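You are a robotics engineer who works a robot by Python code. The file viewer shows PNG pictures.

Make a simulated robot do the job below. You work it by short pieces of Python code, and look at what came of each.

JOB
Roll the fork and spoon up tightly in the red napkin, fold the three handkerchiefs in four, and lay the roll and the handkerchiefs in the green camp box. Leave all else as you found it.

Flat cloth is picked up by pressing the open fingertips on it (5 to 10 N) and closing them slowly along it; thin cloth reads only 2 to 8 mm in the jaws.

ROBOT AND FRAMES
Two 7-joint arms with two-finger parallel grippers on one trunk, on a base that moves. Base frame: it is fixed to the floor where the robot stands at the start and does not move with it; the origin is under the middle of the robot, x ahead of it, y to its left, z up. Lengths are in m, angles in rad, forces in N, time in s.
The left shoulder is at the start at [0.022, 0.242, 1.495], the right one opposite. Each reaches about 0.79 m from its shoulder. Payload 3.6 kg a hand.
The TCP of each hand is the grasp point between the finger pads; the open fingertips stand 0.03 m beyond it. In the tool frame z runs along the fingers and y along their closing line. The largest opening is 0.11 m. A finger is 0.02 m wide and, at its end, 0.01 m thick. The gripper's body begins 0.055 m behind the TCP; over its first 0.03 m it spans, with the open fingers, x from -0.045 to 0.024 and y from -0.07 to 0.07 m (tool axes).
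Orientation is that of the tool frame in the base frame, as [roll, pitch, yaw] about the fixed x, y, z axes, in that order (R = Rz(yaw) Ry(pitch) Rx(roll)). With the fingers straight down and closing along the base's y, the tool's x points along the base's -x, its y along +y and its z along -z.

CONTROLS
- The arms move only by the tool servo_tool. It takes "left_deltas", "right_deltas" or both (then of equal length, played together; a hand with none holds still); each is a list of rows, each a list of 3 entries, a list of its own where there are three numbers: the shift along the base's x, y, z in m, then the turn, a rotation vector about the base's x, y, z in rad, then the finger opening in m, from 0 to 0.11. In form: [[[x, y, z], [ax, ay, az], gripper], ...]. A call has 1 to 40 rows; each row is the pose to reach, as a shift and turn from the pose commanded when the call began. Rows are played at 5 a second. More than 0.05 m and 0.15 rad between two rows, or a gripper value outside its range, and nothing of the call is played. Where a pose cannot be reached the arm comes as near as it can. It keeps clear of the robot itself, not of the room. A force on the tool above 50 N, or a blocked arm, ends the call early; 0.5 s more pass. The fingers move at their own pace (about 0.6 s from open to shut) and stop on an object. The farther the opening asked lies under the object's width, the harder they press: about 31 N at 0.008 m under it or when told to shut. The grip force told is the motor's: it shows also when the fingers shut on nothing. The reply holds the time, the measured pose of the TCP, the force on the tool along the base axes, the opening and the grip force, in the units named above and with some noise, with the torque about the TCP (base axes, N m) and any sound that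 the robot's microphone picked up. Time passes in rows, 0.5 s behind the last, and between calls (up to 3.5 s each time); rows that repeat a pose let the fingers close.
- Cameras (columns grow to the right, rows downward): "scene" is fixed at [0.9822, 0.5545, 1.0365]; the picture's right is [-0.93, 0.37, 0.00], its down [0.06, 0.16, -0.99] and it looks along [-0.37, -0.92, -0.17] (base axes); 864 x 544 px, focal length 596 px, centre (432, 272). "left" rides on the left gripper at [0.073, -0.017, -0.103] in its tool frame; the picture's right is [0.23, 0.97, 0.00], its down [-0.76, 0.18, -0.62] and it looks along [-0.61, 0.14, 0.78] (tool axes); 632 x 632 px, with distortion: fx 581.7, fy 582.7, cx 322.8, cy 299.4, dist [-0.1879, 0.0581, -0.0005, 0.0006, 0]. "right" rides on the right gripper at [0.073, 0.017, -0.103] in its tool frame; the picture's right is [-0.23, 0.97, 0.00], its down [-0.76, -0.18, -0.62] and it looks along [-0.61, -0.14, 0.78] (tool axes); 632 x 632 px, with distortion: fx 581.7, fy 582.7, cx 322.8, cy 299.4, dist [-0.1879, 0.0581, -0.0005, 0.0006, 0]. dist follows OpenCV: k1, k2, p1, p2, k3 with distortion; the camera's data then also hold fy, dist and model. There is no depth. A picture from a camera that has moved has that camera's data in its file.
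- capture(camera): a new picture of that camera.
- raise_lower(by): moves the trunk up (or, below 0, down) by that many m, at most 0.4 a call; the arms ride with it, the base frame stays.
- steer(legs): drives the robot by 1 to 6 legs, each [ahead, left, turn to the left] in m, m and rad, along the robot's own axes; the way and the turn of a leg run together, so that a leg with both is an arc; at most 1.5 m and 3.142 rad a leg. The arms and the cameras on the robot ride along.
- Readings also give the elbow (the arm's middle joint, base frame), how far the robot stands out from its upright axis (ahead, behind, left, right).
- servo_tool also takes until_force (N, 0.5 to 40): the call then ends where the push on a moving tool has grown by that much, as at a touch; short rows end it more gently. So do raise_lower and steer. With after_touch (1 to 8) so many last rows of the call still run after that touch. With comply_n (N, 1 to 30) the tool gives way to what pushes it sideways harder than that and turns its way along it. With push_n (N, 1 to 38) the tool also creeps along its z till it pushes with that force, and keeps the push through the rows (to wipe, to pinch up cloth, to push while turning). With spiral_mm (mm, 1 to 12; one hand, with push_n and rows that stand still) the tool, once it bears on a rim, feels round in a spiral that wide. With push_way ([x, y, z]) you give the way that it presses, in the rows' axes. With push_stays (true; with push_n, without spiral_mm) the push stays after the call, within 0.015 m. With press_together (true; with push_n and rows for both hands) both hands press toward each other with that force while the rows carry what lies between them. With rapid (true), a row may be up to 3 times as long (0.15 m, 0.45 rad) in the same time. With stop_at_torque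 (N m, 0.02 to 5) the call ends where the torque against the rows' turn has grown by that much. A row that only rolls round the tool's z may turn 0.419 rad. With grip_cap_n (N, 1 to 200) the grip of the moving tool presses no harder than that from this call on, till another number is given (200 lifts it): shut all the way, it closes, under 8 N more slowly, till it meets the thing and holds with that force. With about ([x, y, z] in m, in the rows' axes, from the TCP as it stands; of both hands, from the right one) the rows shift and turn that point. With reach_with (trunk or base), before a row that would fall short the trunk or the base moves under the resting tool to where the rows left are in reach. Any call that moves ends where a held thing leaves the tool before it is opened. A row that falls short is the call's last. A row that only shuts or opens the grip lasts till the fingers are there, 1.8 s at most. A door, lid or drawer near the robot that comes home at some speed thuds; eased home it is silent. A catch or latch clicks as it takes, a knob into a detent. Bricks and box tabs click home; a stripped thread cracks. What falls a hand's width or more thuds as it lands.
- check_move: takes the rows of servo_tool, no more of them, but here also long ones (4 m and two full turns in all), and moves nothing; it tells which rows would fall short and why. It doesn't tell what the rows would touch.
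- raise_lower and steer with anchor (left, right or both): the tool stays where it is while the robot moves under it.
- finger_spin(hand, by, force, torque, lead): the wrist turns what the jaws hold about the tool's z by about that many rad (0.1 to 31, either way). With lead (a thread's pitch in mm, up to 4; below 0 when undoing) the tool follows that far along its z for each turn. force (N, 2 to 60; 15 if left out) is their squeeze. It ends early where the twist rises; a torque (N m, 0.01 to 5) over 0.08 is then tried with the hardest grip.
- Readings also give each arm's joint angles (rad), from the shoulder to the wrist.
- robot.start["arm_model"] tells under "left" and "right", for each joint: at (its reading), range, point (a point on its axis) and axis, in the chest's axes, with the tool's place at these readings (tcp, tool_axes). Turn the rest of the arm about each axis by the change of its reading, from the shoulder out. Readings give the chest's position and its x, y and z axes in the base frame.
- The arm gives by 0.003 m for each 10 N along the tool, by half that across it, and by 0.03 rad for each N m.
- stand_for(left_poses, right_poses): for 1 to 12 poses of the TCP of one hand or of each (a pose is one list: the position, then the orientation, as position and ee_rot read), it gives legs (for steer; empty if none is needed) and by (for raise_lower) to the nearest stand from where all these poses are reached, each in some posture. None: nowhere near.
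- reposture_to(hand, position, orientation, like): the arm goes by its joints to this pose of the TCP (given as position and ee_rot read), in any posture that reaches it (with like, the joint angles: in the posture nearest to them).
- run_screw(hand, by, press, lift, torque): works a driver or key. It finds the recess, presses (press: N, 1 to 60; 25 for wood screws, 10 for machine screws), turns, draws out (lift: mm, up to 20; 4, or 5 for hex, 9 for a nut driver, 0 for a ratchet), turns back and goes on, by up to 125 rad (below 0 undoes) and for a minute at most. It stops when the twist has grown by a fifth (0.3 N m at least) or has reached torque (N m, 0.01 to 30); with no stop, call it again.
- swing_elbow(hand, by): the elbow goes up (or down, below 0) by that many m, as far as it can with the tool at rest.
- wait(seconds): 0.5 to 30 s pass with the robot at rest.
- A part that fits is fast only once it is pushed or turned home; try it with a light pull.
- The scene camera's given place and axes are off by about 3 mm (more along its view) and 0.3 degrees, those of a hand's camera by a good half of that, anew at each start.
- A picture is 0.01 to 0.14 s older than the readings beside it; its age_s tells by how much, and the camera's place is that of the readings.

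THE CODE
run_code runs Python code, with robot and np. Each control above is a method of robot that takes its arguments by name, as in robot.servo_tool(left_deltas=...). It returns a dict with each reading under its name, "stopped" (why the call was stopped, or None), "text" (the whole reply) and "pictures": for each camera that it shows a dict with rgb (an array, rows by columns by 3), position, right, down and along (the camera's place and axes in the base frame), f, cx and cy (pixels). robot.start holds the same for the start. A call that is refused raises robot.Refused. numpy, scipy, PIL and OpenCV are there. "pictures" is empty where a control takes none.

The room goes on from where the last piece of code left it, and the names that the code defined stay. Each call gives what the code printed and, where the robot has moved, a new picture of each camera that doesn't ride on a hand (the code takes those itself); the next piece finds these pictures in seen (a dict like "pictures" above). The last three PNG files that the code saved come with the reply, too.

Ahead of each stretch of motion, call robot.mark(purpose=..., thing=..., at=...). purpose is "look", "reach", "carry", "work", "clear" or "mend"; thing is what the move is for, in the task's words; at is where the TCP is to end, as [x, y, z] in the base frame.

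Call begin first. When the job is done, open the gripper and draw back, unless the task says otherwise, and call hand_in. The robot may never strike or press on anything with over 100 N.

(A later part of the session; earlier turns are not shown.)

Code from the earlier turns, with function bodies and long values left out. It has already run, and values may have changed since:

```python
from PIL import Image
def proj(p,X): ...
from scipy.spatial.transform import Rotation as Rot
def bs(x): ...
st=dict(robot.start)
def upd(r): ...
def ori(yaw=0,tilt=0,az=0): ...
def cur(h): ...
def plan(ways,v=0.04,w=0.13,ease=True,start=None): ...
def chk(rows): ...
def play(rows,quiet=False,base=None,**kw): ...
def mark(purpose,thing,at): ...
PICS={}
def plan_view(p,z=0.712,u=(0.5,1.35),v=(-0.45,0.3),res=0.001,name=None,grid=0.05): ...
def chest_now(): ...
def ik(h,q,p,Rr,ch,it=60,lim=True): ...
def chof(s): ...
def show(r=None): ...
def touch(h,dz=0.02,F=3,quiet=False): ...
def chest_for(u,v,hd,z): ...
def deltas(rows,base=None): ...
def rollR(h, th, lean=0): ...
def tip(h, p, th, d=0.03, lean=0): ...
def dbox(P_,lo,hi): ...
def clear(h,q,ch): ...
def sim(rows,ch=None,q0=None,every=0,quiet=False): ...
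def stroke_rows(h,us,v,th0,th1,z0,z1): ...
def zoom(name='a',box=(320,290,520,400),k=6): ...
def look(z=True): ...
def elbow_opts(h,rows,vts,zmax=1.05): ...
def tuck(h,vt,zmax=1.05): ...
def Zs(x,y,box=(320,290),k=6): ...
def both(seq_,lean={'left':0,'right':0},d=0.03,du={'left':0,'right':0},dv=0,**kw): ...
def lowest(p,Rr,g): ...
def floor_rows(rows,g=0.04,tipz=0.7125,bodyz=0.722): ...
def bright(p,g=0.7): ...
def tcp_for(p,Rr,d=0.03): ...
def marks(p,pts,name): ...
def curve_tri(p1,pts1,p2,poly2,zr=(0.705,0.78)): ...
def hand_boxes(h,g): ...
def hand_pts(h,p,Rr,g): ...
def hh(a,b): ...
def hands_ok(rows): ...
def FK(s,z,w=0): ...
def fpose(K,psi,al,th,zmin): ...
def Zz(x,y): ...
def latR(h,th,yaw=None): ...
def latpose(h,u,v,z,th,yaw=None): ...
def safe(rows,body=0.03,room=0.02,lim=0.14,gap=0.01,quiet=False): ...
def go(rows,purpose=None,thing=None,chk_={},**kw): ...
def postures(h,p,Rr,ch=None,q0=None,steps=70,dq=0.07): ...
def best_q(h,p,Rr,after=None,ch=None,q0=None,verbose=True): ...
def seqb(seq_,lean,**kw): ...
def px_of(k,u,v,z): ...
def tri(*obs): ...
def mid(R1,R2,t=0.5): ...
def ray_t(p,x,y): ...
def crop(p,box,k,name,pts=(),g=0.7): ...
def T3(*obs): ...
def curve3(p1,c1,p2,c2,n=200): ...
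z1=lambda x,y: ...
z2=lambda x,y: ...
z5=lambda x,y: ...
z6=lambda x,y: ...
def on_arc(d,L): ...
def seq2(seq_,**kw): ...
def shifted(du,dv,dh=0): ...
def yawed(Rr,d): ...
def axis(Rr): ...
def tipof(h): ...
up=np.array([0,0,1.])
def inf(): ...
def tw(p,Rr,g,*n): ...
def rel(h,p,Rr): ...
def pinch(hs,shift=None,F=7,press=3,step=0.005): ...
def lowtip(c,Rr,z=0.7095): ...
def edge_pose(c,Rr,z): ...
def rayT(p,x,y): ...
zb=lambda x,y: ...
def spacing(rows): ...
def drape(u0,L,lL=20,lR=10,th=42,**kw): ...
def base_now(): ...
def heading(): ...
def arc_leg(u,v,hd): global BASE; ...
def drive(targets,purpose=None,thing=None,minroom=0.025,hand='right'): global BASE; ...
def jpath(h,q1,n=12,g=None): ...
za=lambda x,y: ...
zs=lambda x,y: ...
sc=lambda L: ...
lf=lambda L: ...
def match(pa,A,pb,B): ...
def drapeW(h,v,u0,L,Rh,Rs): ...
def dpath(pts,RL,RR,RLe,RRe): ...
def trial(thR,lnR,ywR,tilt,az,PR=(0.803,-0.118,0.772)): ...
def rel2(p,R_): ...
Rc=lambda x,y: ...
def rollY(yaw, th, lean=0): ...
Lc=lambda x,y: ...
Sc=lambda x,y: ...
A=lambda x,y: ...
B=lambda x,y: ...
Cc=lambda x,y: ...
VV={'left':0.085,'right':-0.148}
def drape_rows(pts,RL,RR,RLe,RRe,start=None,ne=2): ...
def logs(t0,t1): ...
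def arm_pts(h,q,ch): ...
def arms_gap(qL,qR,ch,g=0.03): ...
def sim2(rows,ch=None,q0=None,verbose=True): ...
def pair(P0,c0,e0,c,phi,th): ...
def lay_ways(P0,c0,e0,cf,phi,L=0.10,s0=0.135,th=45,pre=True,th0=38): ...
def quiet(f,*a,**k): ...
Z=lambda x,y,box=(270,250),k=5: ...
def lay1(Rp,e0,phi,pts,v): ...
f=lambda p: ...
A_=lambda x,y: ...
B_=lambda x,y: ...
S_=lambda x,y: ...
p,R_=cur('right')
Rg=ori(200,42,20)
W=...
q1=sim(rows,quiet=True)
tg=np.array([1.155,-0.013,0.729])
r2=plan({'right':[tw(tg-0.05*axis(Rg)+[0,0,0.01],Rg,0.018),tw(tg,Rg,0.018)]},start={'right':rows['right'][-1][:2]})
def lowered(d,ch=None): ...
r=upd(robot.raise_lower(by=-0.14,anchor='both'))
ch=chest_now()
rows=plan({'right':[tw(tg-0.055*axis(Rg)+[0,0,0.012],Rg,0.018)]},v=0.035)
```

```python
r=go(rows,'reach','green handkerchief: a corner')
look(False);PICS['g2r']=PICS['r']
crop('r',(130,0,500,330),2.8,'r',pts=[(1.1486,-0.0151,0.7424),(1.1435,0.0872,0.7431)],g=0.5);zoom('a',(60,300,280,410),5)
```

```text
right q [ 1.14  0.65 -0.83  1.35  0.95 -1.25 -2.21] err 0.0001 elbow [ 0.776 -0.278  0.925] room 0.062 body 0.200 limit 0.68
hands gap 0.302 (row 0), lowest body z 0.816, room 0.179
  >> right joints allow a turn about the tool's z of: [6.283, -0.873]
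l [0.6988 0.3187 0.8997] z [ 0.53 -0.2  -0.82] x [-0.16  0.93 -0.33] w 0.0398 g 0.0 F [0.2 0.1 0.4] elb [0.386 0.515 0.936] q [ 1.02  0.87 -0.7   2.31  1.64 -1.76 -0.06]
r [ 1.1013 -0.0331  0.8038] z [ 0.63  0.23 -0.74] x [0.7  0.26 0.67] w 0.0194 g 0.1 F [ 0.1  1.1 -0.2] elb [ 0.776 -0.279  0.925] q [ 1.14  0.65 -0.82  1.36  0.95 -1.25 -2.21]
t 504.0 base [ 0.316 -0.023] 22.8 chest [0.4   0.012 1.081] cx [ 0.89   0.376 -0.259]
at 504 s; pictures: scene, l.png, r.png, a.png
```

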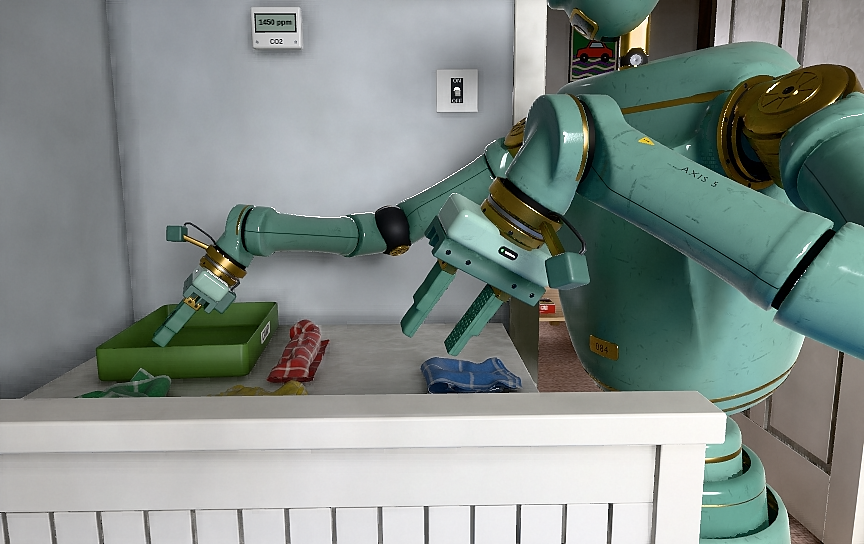

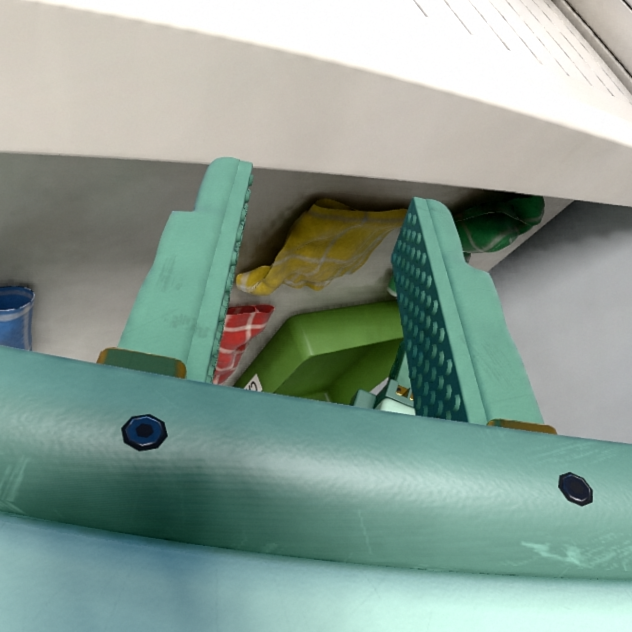

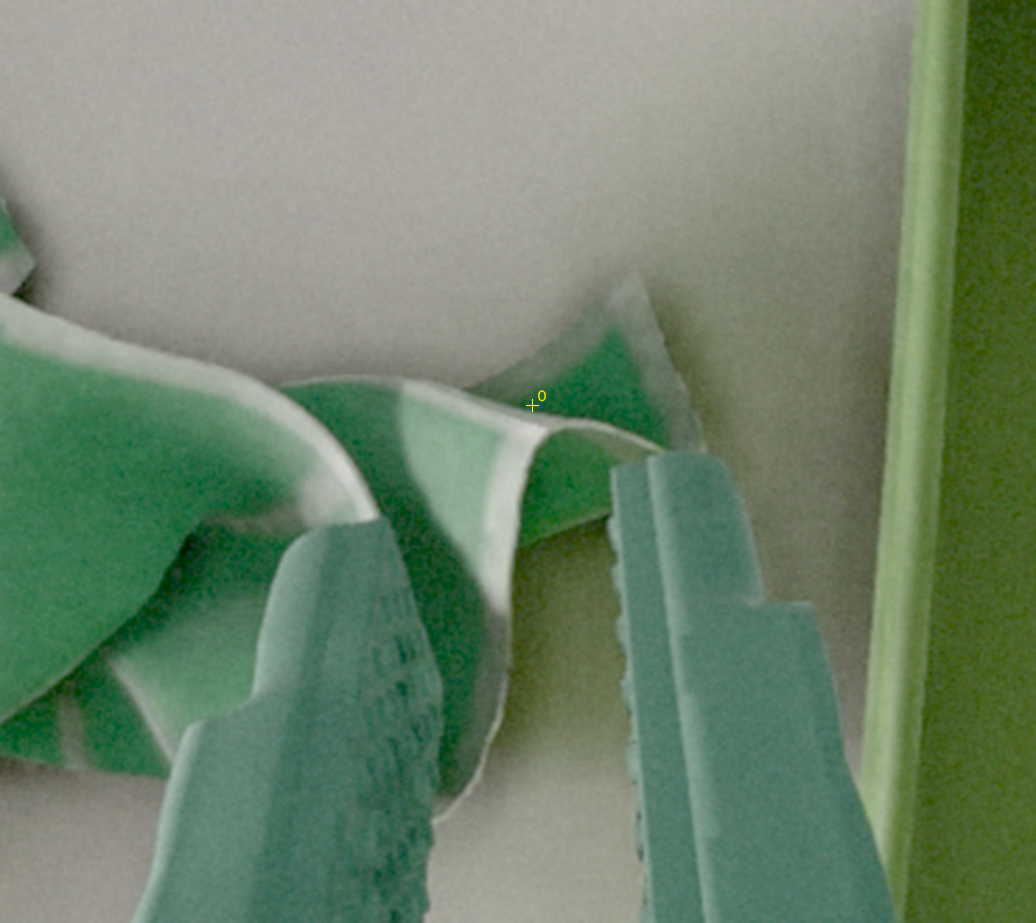

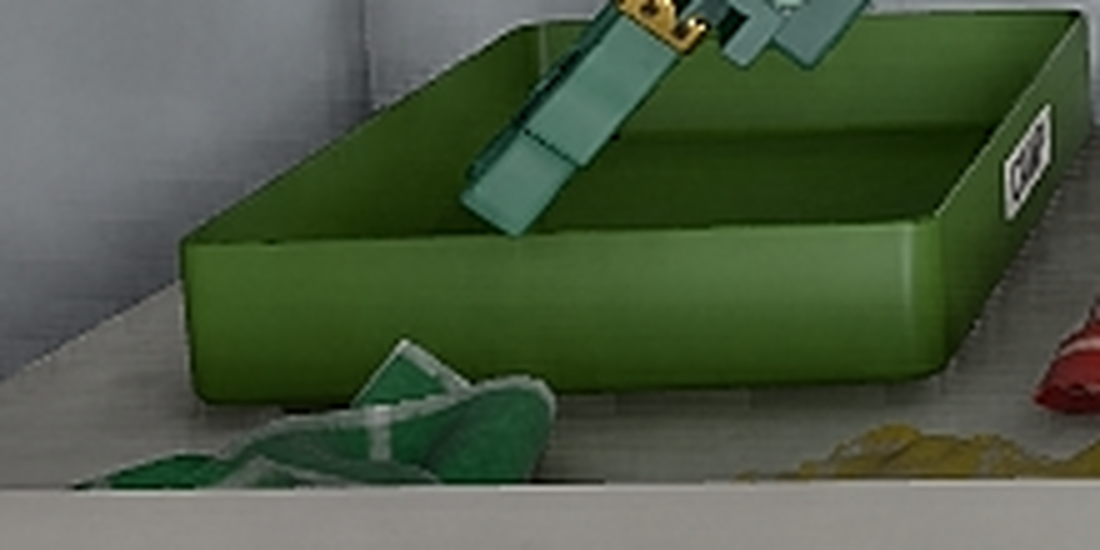

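```python
crop('r',(0,0,420,400),2.5,'a',pts=[(1.1435,0.0872,0.7431)],g=0.5)
a=plan_view(bright(PICS['g2r'],0.5),0.72,(1.06,1.26),(-0.08,0.22),0.0003,grid=0.02);b=plan_view(bright(PICS['g1r'],0.5),0.72,(1.06,1.26),(-0.08,0.22),0.0003,grid=0.02)
Image.fromarray(np.vstack([a,b])).save('b.png')
import itertools
ims=[]
for k in ['l1','r1','l2','r2','r3','r4','l4','r5','l6','r6','r0','l0','rollL','rollR','y1l','y1r','y2r','blue_r','y3l']:
    p=PICS[k];X=bs(np.array([1.15,0.08,0.72]));a=proj(p,X[None])[0];d=X-p['position']
    if 40<a[0]<590 and 10<a[1]<330 and d@p['along']>0: print(k,a.round(),np.linalg.norm(d).round(2))
```

```text
r3 [151. 285.] 0.68
l4 [202. 323.] 0.63
y1l [439. 257.] 0.64
at 504 s; pictures: a.png, b.png
```

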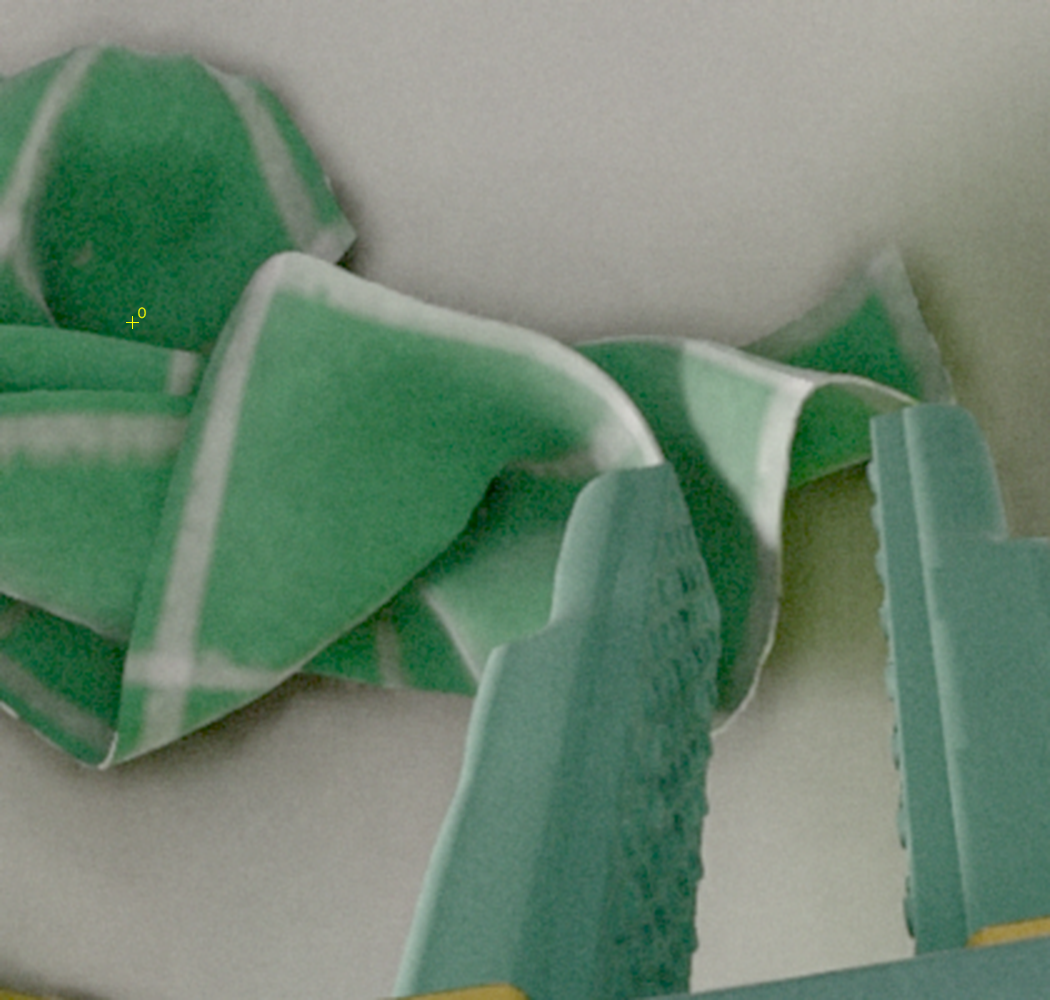

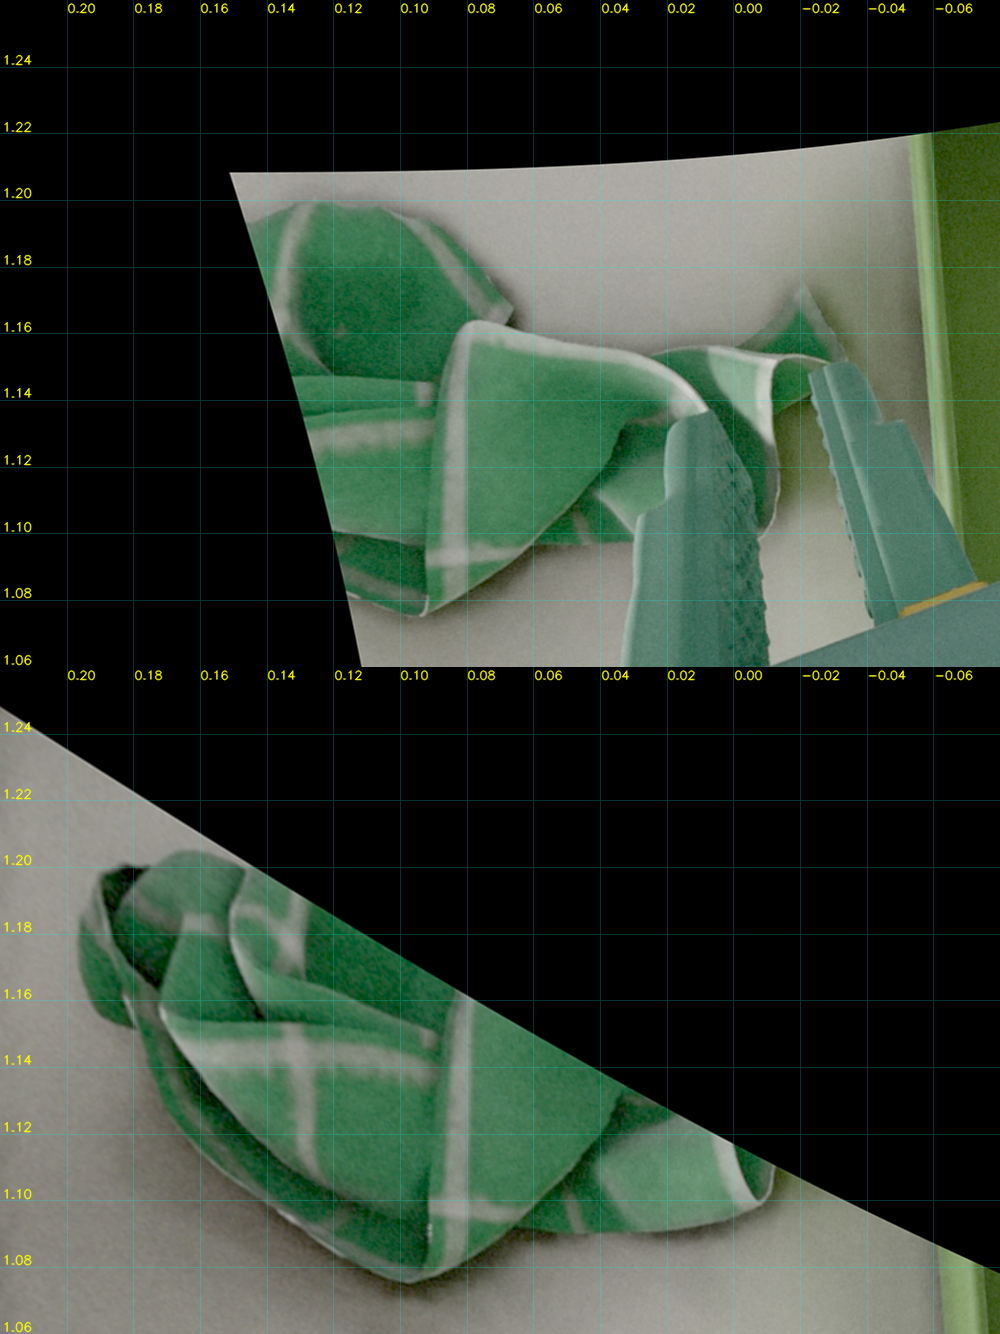

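```python
R_=lambda x,y:('g2r',x/2.5-0.5,y/2.5-0.5);S_=lambda x,y:('g0s',60+x/8-0.5,350+y/8-0.5)
print('A',T3(R_(275,256),A_(610,505)),T3(R_(275,256),S_(415,335)),T3(R_(275,256),S_(360,330)))
print('left hem stripe1',T3(R_(127,665),A_(320,468)))
print('left hem bend',T3(R_(105,768),A_(265,385)))
print('far hem stripe1',T3(R_(645,430),A_(328,785),S_(605,252)))
for c in curve3(PICS['g2r'],[R_(*p)[1:] for p in [(275,256),(230,330),(200,400),(170,500),(140,600)]],PICS['h1l'],[A_(*p)[1:] for p in [(612,503),(520,478),(440,460),(390,455),(330,468),(290,455)]]): print(c)
for c in curve3(PICS['g2r'],[R_(*p)[1:] for p in [(300,254),(380,290),(460,315),(560,345)]],PICS['h1l'],[A_(*p)[1:] for p in [(612,503),(605,580),(560,640),(490,705),(400,755),(330,785)]]): print(c)
G_=lambda x,y:('g1r',x,y)
crop('g1r',(70,0,450,180),3,'a',g=0.5);crop('h1l',(500,0,632,180),6,'b',g=0.55,pts=[T3(R_(275,256),A_(610,505))[0]]);
```

```text
A (array([1.1625, 0.0753, 0.7299]), [0.0026, 0.0026]) (array([1.1552, 0.0678, 0.7356]), [0.0031, 0.0031]) (array([1.1596, 0.0691, 0.7356]), [0.0014, 0.0014])
left hem stripe1 (array([1.0943, 0.0837, 0.7327]), [0.0014, 0.0014])
left hem bend (array([1.0795, 0.0918, 0.726 ]), [0.0043, 0.0043])
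far hem stripe1 (array([1.1436, 0.0102, 0.7289]), [0.004, 0.0018, 0.003])
(array([1.1611, 0.075 , 0.7269]), 0.0002, np.float64(0.4))
(array([1.1479, 0.0789, 0.7296]), 0.0002, np.float64(0.75))
(array([1.1361, 0.0811, 0.7299]), 0.0002, np.float64(1.26))
(array([1.1199, 0.0834, 0.7291]), 0.0002, np.float64(2.26))
(array([1.1036, 0.0838, 0.7313]), 0.0002, np.float64(3.54))
(array([1.1559, 0.0601, 0.7446]), 0.0002, np.float64(1.88))
(array([1.1516, 0.0461, 0.7445]), 0.0002, np.float64(2.84))
(array([1.1501, 0.0345, 0.7409]), 0.0001, np.float64(3.47))
(array([1.1491, 0.0213, 0.7352]), 0.0002, np.float64(4.15))
at 504 s; pictures: a.png, b.png
```

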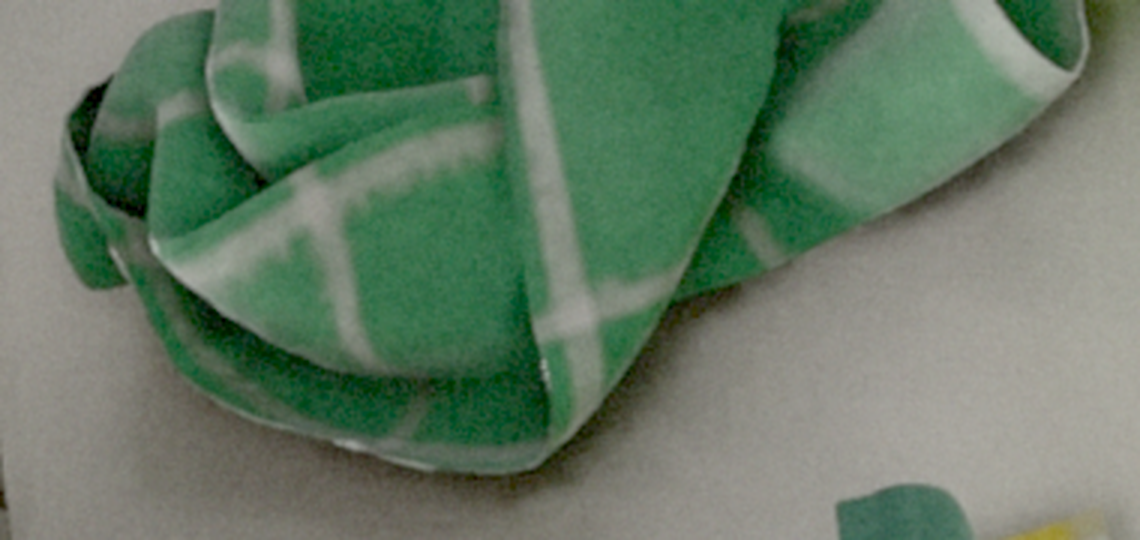

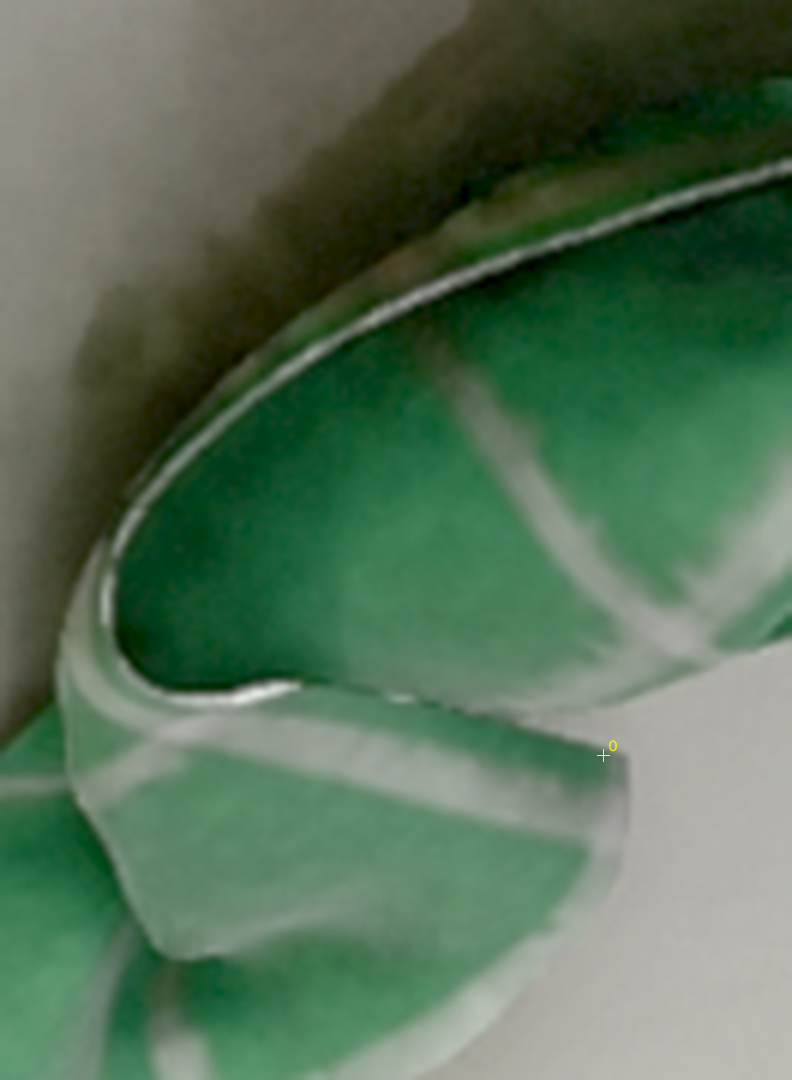

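```python
Rg=ori(202,44,22);pg=edge_pose((1.155,0.072),Rg,0.7195);print(pg+0.03*axis(Rg))
rows=plan({'right':[(pg+[-0.012,-0.02,0.05],Rg,0.03,3),(pg+[0,0,0.028],Rg,0.036,2),(pg,Rg,0.036,3)]},v=0.035)
safe(rows);chk(rows)
```

```text
[1.1616696  0.07469469 0.72644658]
right q [ 1.31  0.25 -0.92  0.67  0.78 -0.86 -2.45] err 0.0000 elbow [ 0.787 -0.146  0.937] room 0.103 body 0.165 limit 0.55
hands gap 0.354 (row 6), lowest body z 0.757, room 0.102
8 rows: every row is in reach
at 504 s; pictures: scene
```

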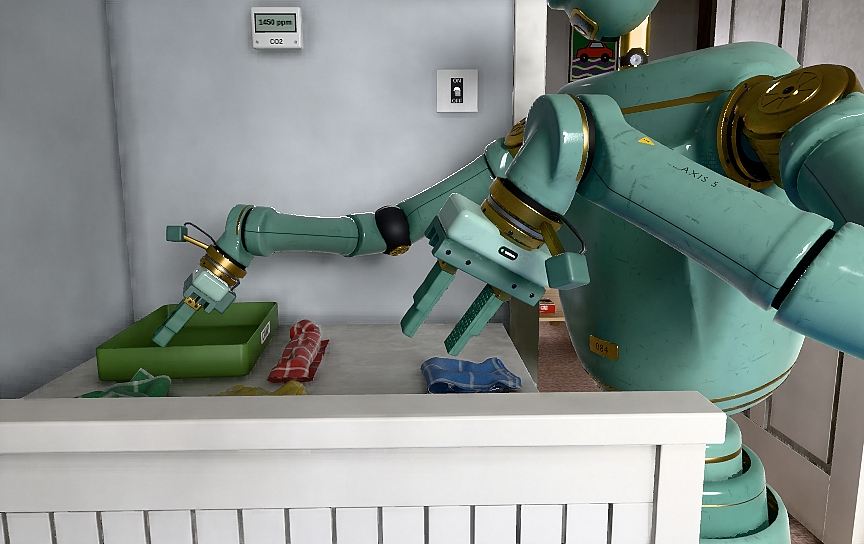

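```python
r=go({'right':rows['right'][:5]},'reach','green handkerchief: a corner')
look(False);PICS['g3r']=PICS['r']
crop('r',(100,0,500,360),2.5,'r',pts=[(1.161,0.075,0.728),(1.155,0.072,0.7195)],g=0.5);
```

```text
right q [ 1.32  0.29 -0.9   0.78  0.81 -0.96 -2.4 ] err 0.0000 elbow [ 0.791 -0.158  0.941] room 0.103 body 0.171 limit 0.60
hands gap 0.354 (row 4), lowest body z 0.785, room 0.109
  >> right joints allow a turn about the tool's z of: [6.283, -0.698]
l [0.6991 0.3187 0.8995] z [ 0.53 -0.2  -0.82] x [-0.16  0.93 -0.33] w 0.0398 g 0.0 F [ 0.2 -0.2  0.2] elb [0.386 0.515 0.936] q [ 1.02  0.87 -0.7   2.31  1.64 -1.76 -0.06]
r [1.1431 0.0668 0.7748] z [ 0.65  0.26 -0.72] x [0.67 0.27 0.7 ] w 0.0364 g 0.1 F [0.2 0.8 0. ] elb [ 0.791 -0.158  0.942] q [ 1.32  0.29 -0.91  0.78  0.81 -0.96 -2.4 ]
t 505.3 base [ 0.316 -0.023] 22.8 chest [0.401 0.012 1.081] cx [ 0.89   0.376 -0.259]
at 505 s; pictures: scene, l.png, r.png
```

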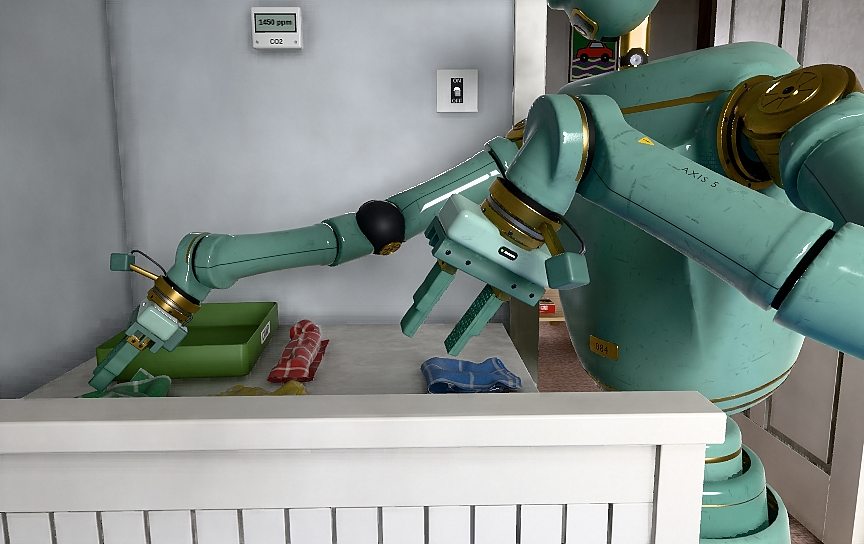

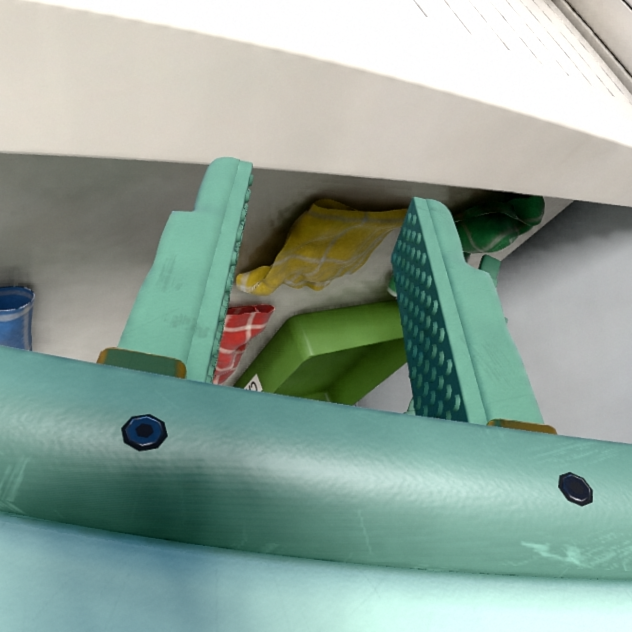

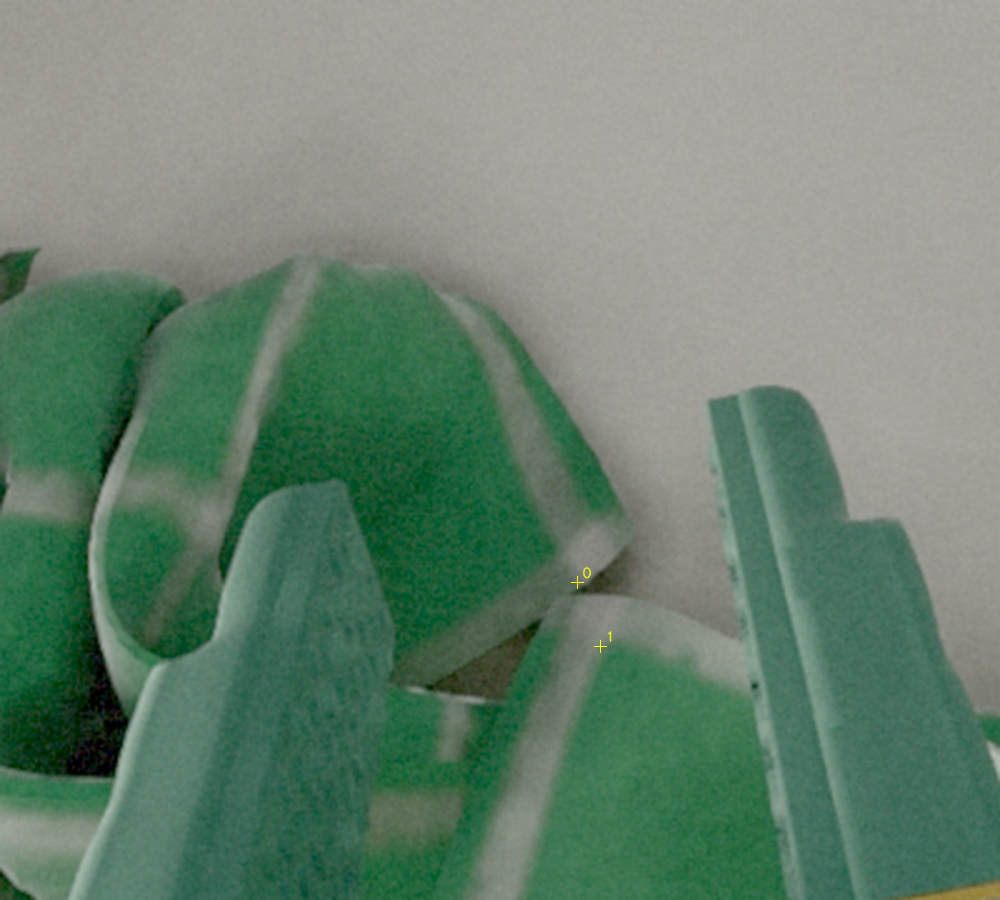

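```python
Q_=lambda x,y:('g3r',100+x/2.5-0.5,y/2.5-0.5)
for n,a,b in (('A apex',(558,600),(262,268)),('A stripe top',(597,597),(290,254)),('A stripe in',(600,645),(280,290)),('D apex',(633,538),(355,238)),('D stripe x',(580,535),(320,235)),('bowl rim stripe',(305,260),(92,47)),('bowl rim2',(447,295),(218,70)),('cross in bowl',(210,520),(8,225)),('ridge1 stripe',(460,700),(185,353)),('ridge2',(440,795),(170,415))):
    print(n,T3(Q_(*a),R_(*b)))
```

```text
A apex (array([1.159 , 0.0773, 0.7265]), [0.0002, 0.0002])
A stripe top (array([1.1605, 0.0719, 0.7286]), [0.0006, 0.0006])
A stripe in (array([1.1545, 0.0708, 0.7295]), [0.0004, 0.0004])
D apex (array([1.1727, 0.0737, 0.705 ]), [0.0007, 0.0007])
D stripe x (array([1.1707, 0.0787, 0.7107]), [0.0007, 0.0007])
bowl rim stripe (array([1.1968, 0.1207, 0.7266]), [0.0007, 0.0007])
bowl rim2 (array([1.1981, 0.1029, 0.7165]), [0.0008, 0.0008])
cross in bowl (array([1.1592, 0.1191, 0.738 ]), [0.0002, 0.0002])
ridge1 stripe (array([1.1442, 0.0872, 0.7265]), [0.0008, 0.0008])
ridge2 (array([1.1329, 0.0858, 0.7298]), [0.0002, 0.0002])
at 505 s; pictures: none, as the robot has not moved
```

```python
pg=edge_pose((1.154,0.0705),Rg,0.717)
rows=plan({'right':[(pg,Rg,0.033,4)]})
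r=go(rows,'reach','green handkerchief: a corner',until_force=3)
look(False);crop('r',(150,60,480,330),3,'r',g=0.5);
```

```text
right q [ 1.3   0.26 -0.93  0.68  0.78 -0.86 -2.45] err 0.0002 elbow [ 0.787 -0.149  0.935] room 0.128 body 0.166 limit 0.56
hands gap 0.354 (row 2), lowest body z 0.755, room 0.103
  >> right joints allow a turn about the tool's z of: [6.283, -0.698]
l [0.699  0.3188 0.8994] z [ 0.53 -0.2  -0.82] x [-0.16  0.93 -0.33] w 0.0398 g 0.0 F [ 0.1 -0.2  0.5] elb [0.386 0.515 0.936] q [ 1.02  0.87 -0.7   2.31  1.64 -1.76 -0.06]
r [1.1414 0.0657 0.745 ] z [ 0.65  0.26 -0.72] x [0.67 0.27 0.7 ] w 0.0333 g 0.1 F [ 0.3  1.  -0.1] elb [ 0.786 -0.149  0.935] q [ 1.3   0.26 -0.93  0.68  0.78 -0.85 -2.44]
t 507.0 base [ 0.316 -0.023] 22.8 chest [0.4   0.012 1.081] cx [ 0.89   0.376 -0.259]
at 507 s; pictures: scene, l.png, r.png
```

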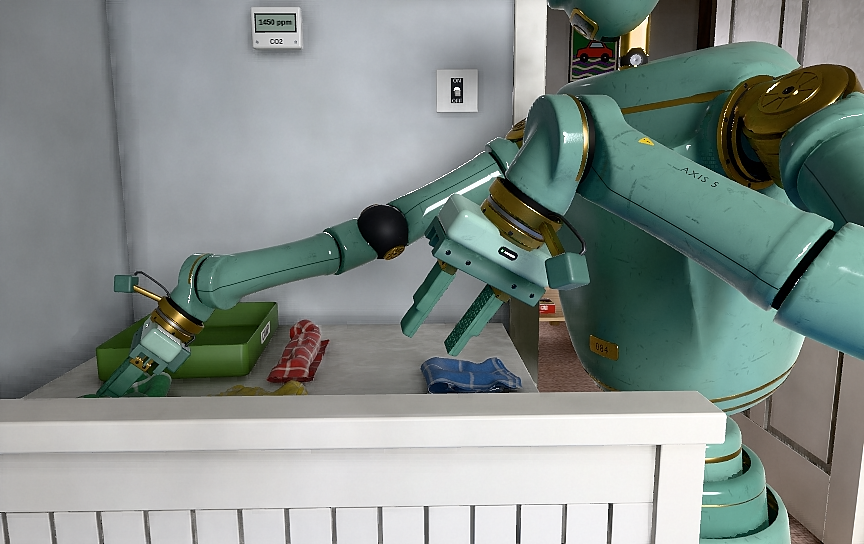

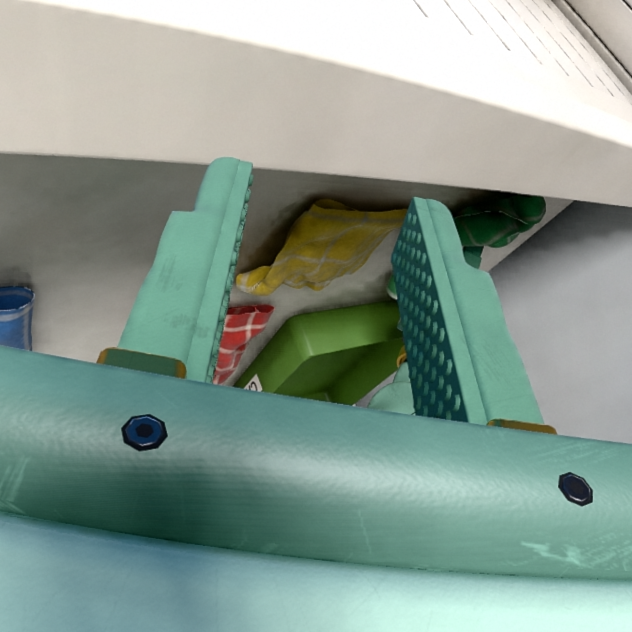

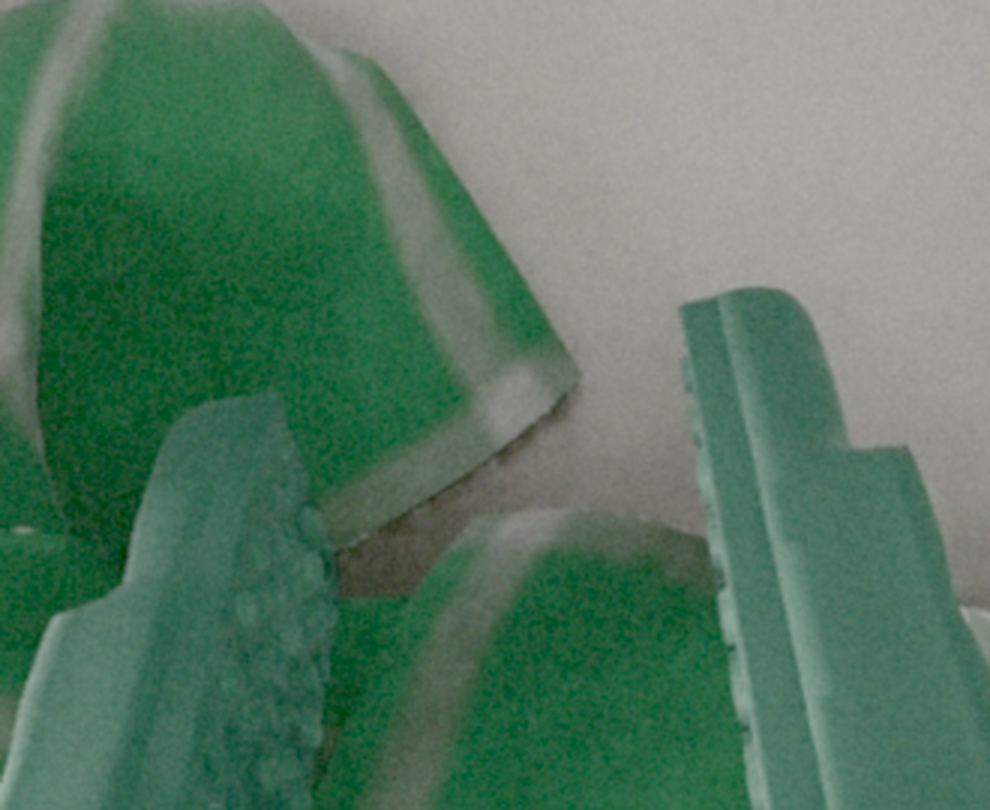

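```python
p,R_=cur('right');b=-0.004*np.array([np.cos(np.radians(22)),np.sin(np.radians(22)),0])-[0,0,0.001]
mark('reach','green handkerchief: a corner',p+b)
r=play({'right':[(p+b*0.6,Rg,0.027),(p+b,Rg,0.021),(p+b,Rg,0.015),(p+b,Rg,0.010),(p+b,Rg,0.0)]})
if st['right_width']>0.0008:
    r=go(plan({'right':[(p+b+[-0.012,-0.003,0.04],Rg,0,3)]}),'carry','green handkerchief: lift it by the corner')
look(False);crop('r',(100,60,520,400),2.4,'r',g=0.5);zoom('a',(60,310,240,410),6)
```

```text
>> right joints allow a turn about the tool's z of: [6.283, -0.698]
l [0.6989 0.3188 0.8994] z [ 0.53 -0.2  -0.82] x [-0.16  0.93 -0.33] w 0.0398 g 0.1 F [ 0.2 -0.2  0.2] elb [0.386 0.515 0.936] q [ 1.02  0.87 -0.7   2.31  1.64 -1.76 -0.06]
r [1.1376 0.0648 0.7447] z [ 0.64  0.26 -0.72] x [0.67 0.27 0.69] w 0.0005 g 0.1 F [ 0.1  1.  -0.3] elb [ 0.786 -0.155  0.931] q [ 1.29  0.27 -0.93  0.73  0.77 -0.88 -2.42]
t 517.9 base [ 0.316 -0.023] 22.8 chest [0.4   0.012 1.081] cx [ 0.89   0.376 -0.259]
at 518 s; pictures: scene, l.png, r.png, a.png
```

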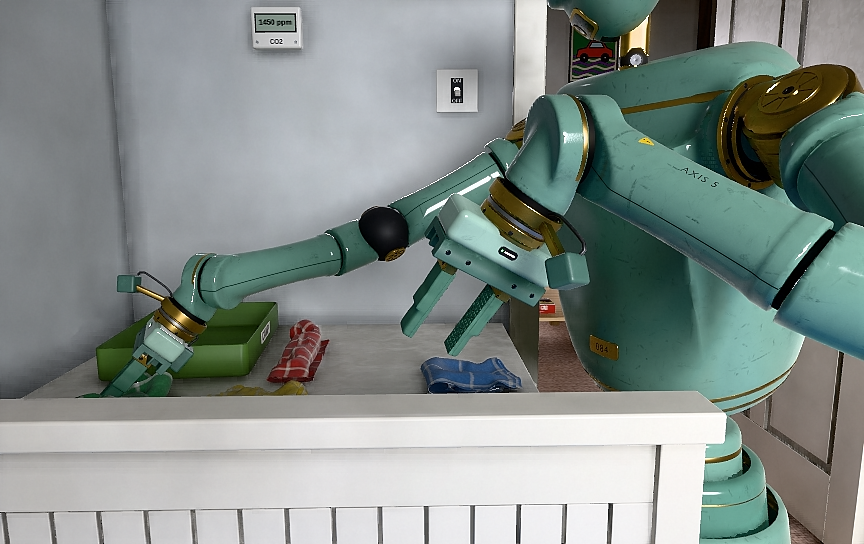

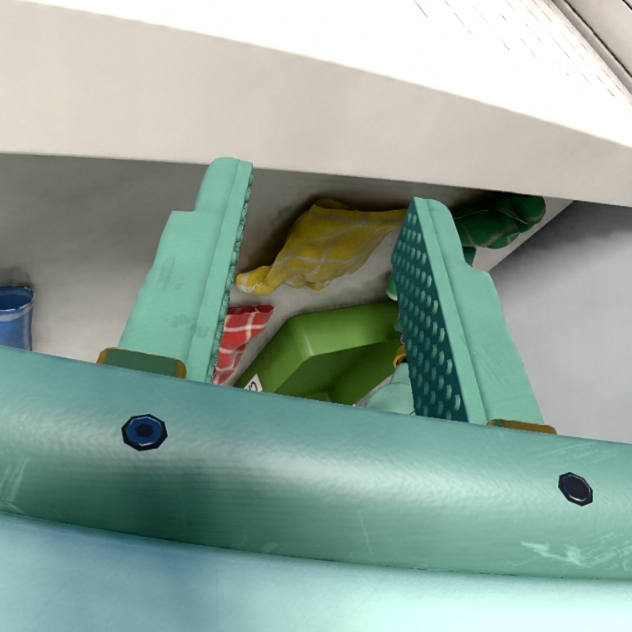

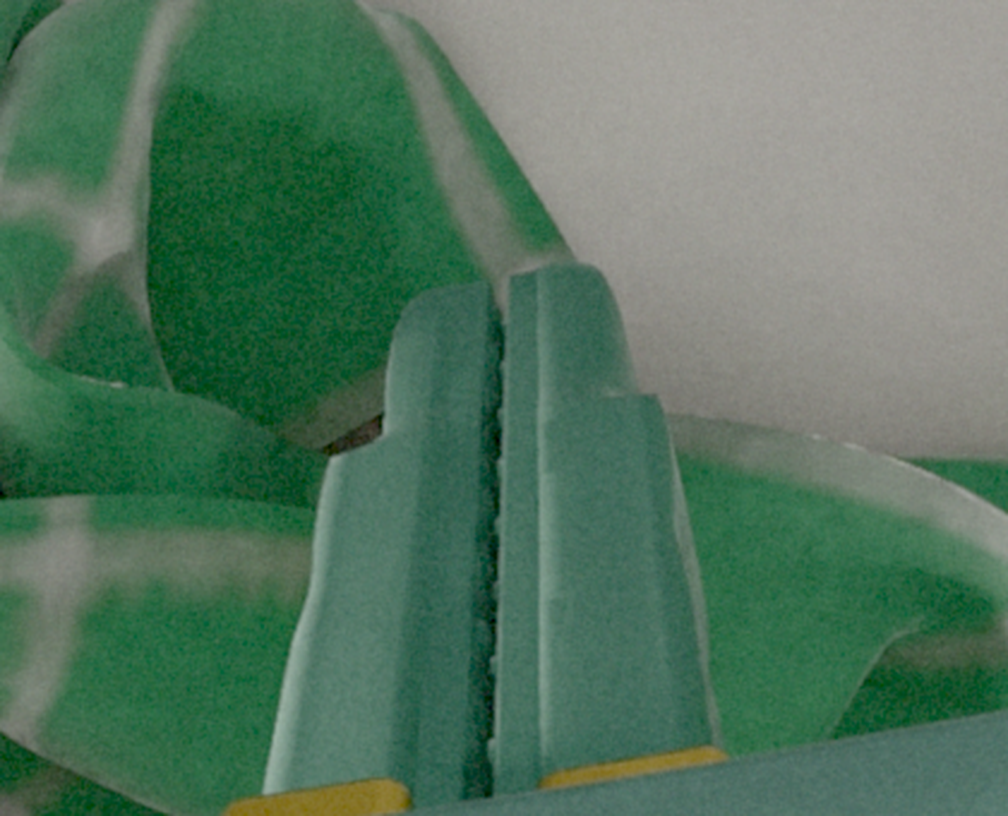

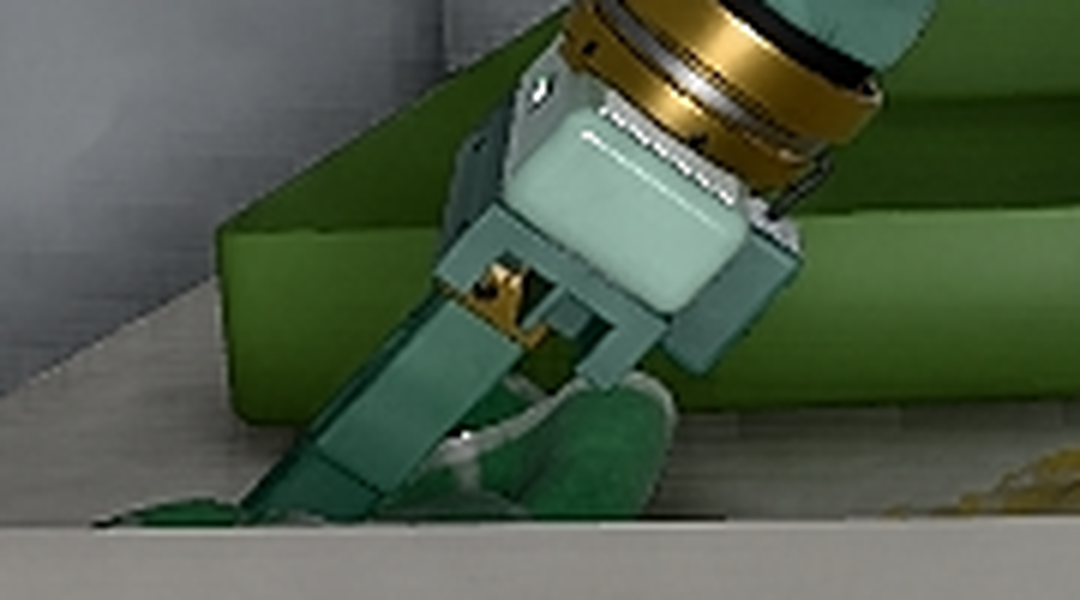

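```python
p,R_=cur('right');Rb=ori(198,40,18)
pb=edge_pose((1.143,-0.012),Rb,0.721)
rows=plan({'right':[(p+[-0.003,-0.003,0.035],Rg,0.016,3),(pb+[-0.004,0.0,0.04],Rb,0.03,4)]},v=0.035)
r=go(rows,'mend','green handkerchief: the standing peak of its hem')
look(False);PICS['g4r']=PICS['r'];crop('r',(100,40,520,400),2.5,'r',pts=[(1.1486,-0.0151,0.7424)],g=0.5);zoom('a',(60,310,240,410),6)
```

```text
right q [ 1.22  0.53 -0.84  1.12  0.93 -1.21 -2.28] err 0.0001 elbow [ 0.788 -0.237  0.93 ] room 0.111 body 0.171 limit 0.61
hands gap 0.352 (row 0), lowest body z 0.769, room 0.106
  >> right joints allow a turn about the tool's z of: [6.283, -0.873]
l [0.6989 0.3189 0.8993] z [ 0.53 -0.2  -0.82] x [-0.16  0.93 -0.33] w 0.0398 g 0.1 F [0.2 0.2 0.3] elb [0.386 0.515 0.936] q [ 1.02  0.87 -0.69  2.31  1.64 -1.76 -0.06]
r [ 1.1279 -0.016   0.7903] z [ 0.61  0.2  -0.77] x [0.73 0.24 0.64] w 0.0304 g 0.1 F [ 0.2  1.1 -0.4] elb [ 0.788 -0.237  0.931] q [ 1.22  0.53 -0.84  1.12  0.94 -1.22 -2.28]
t 519.8 base [ 0.316 -0.023] 22.8 chest [0.4   0.012 1.081] cx [ 0.89   0.376 -0.259]
at 520 s; pictures: scene, l.png, r.png, a.png
```

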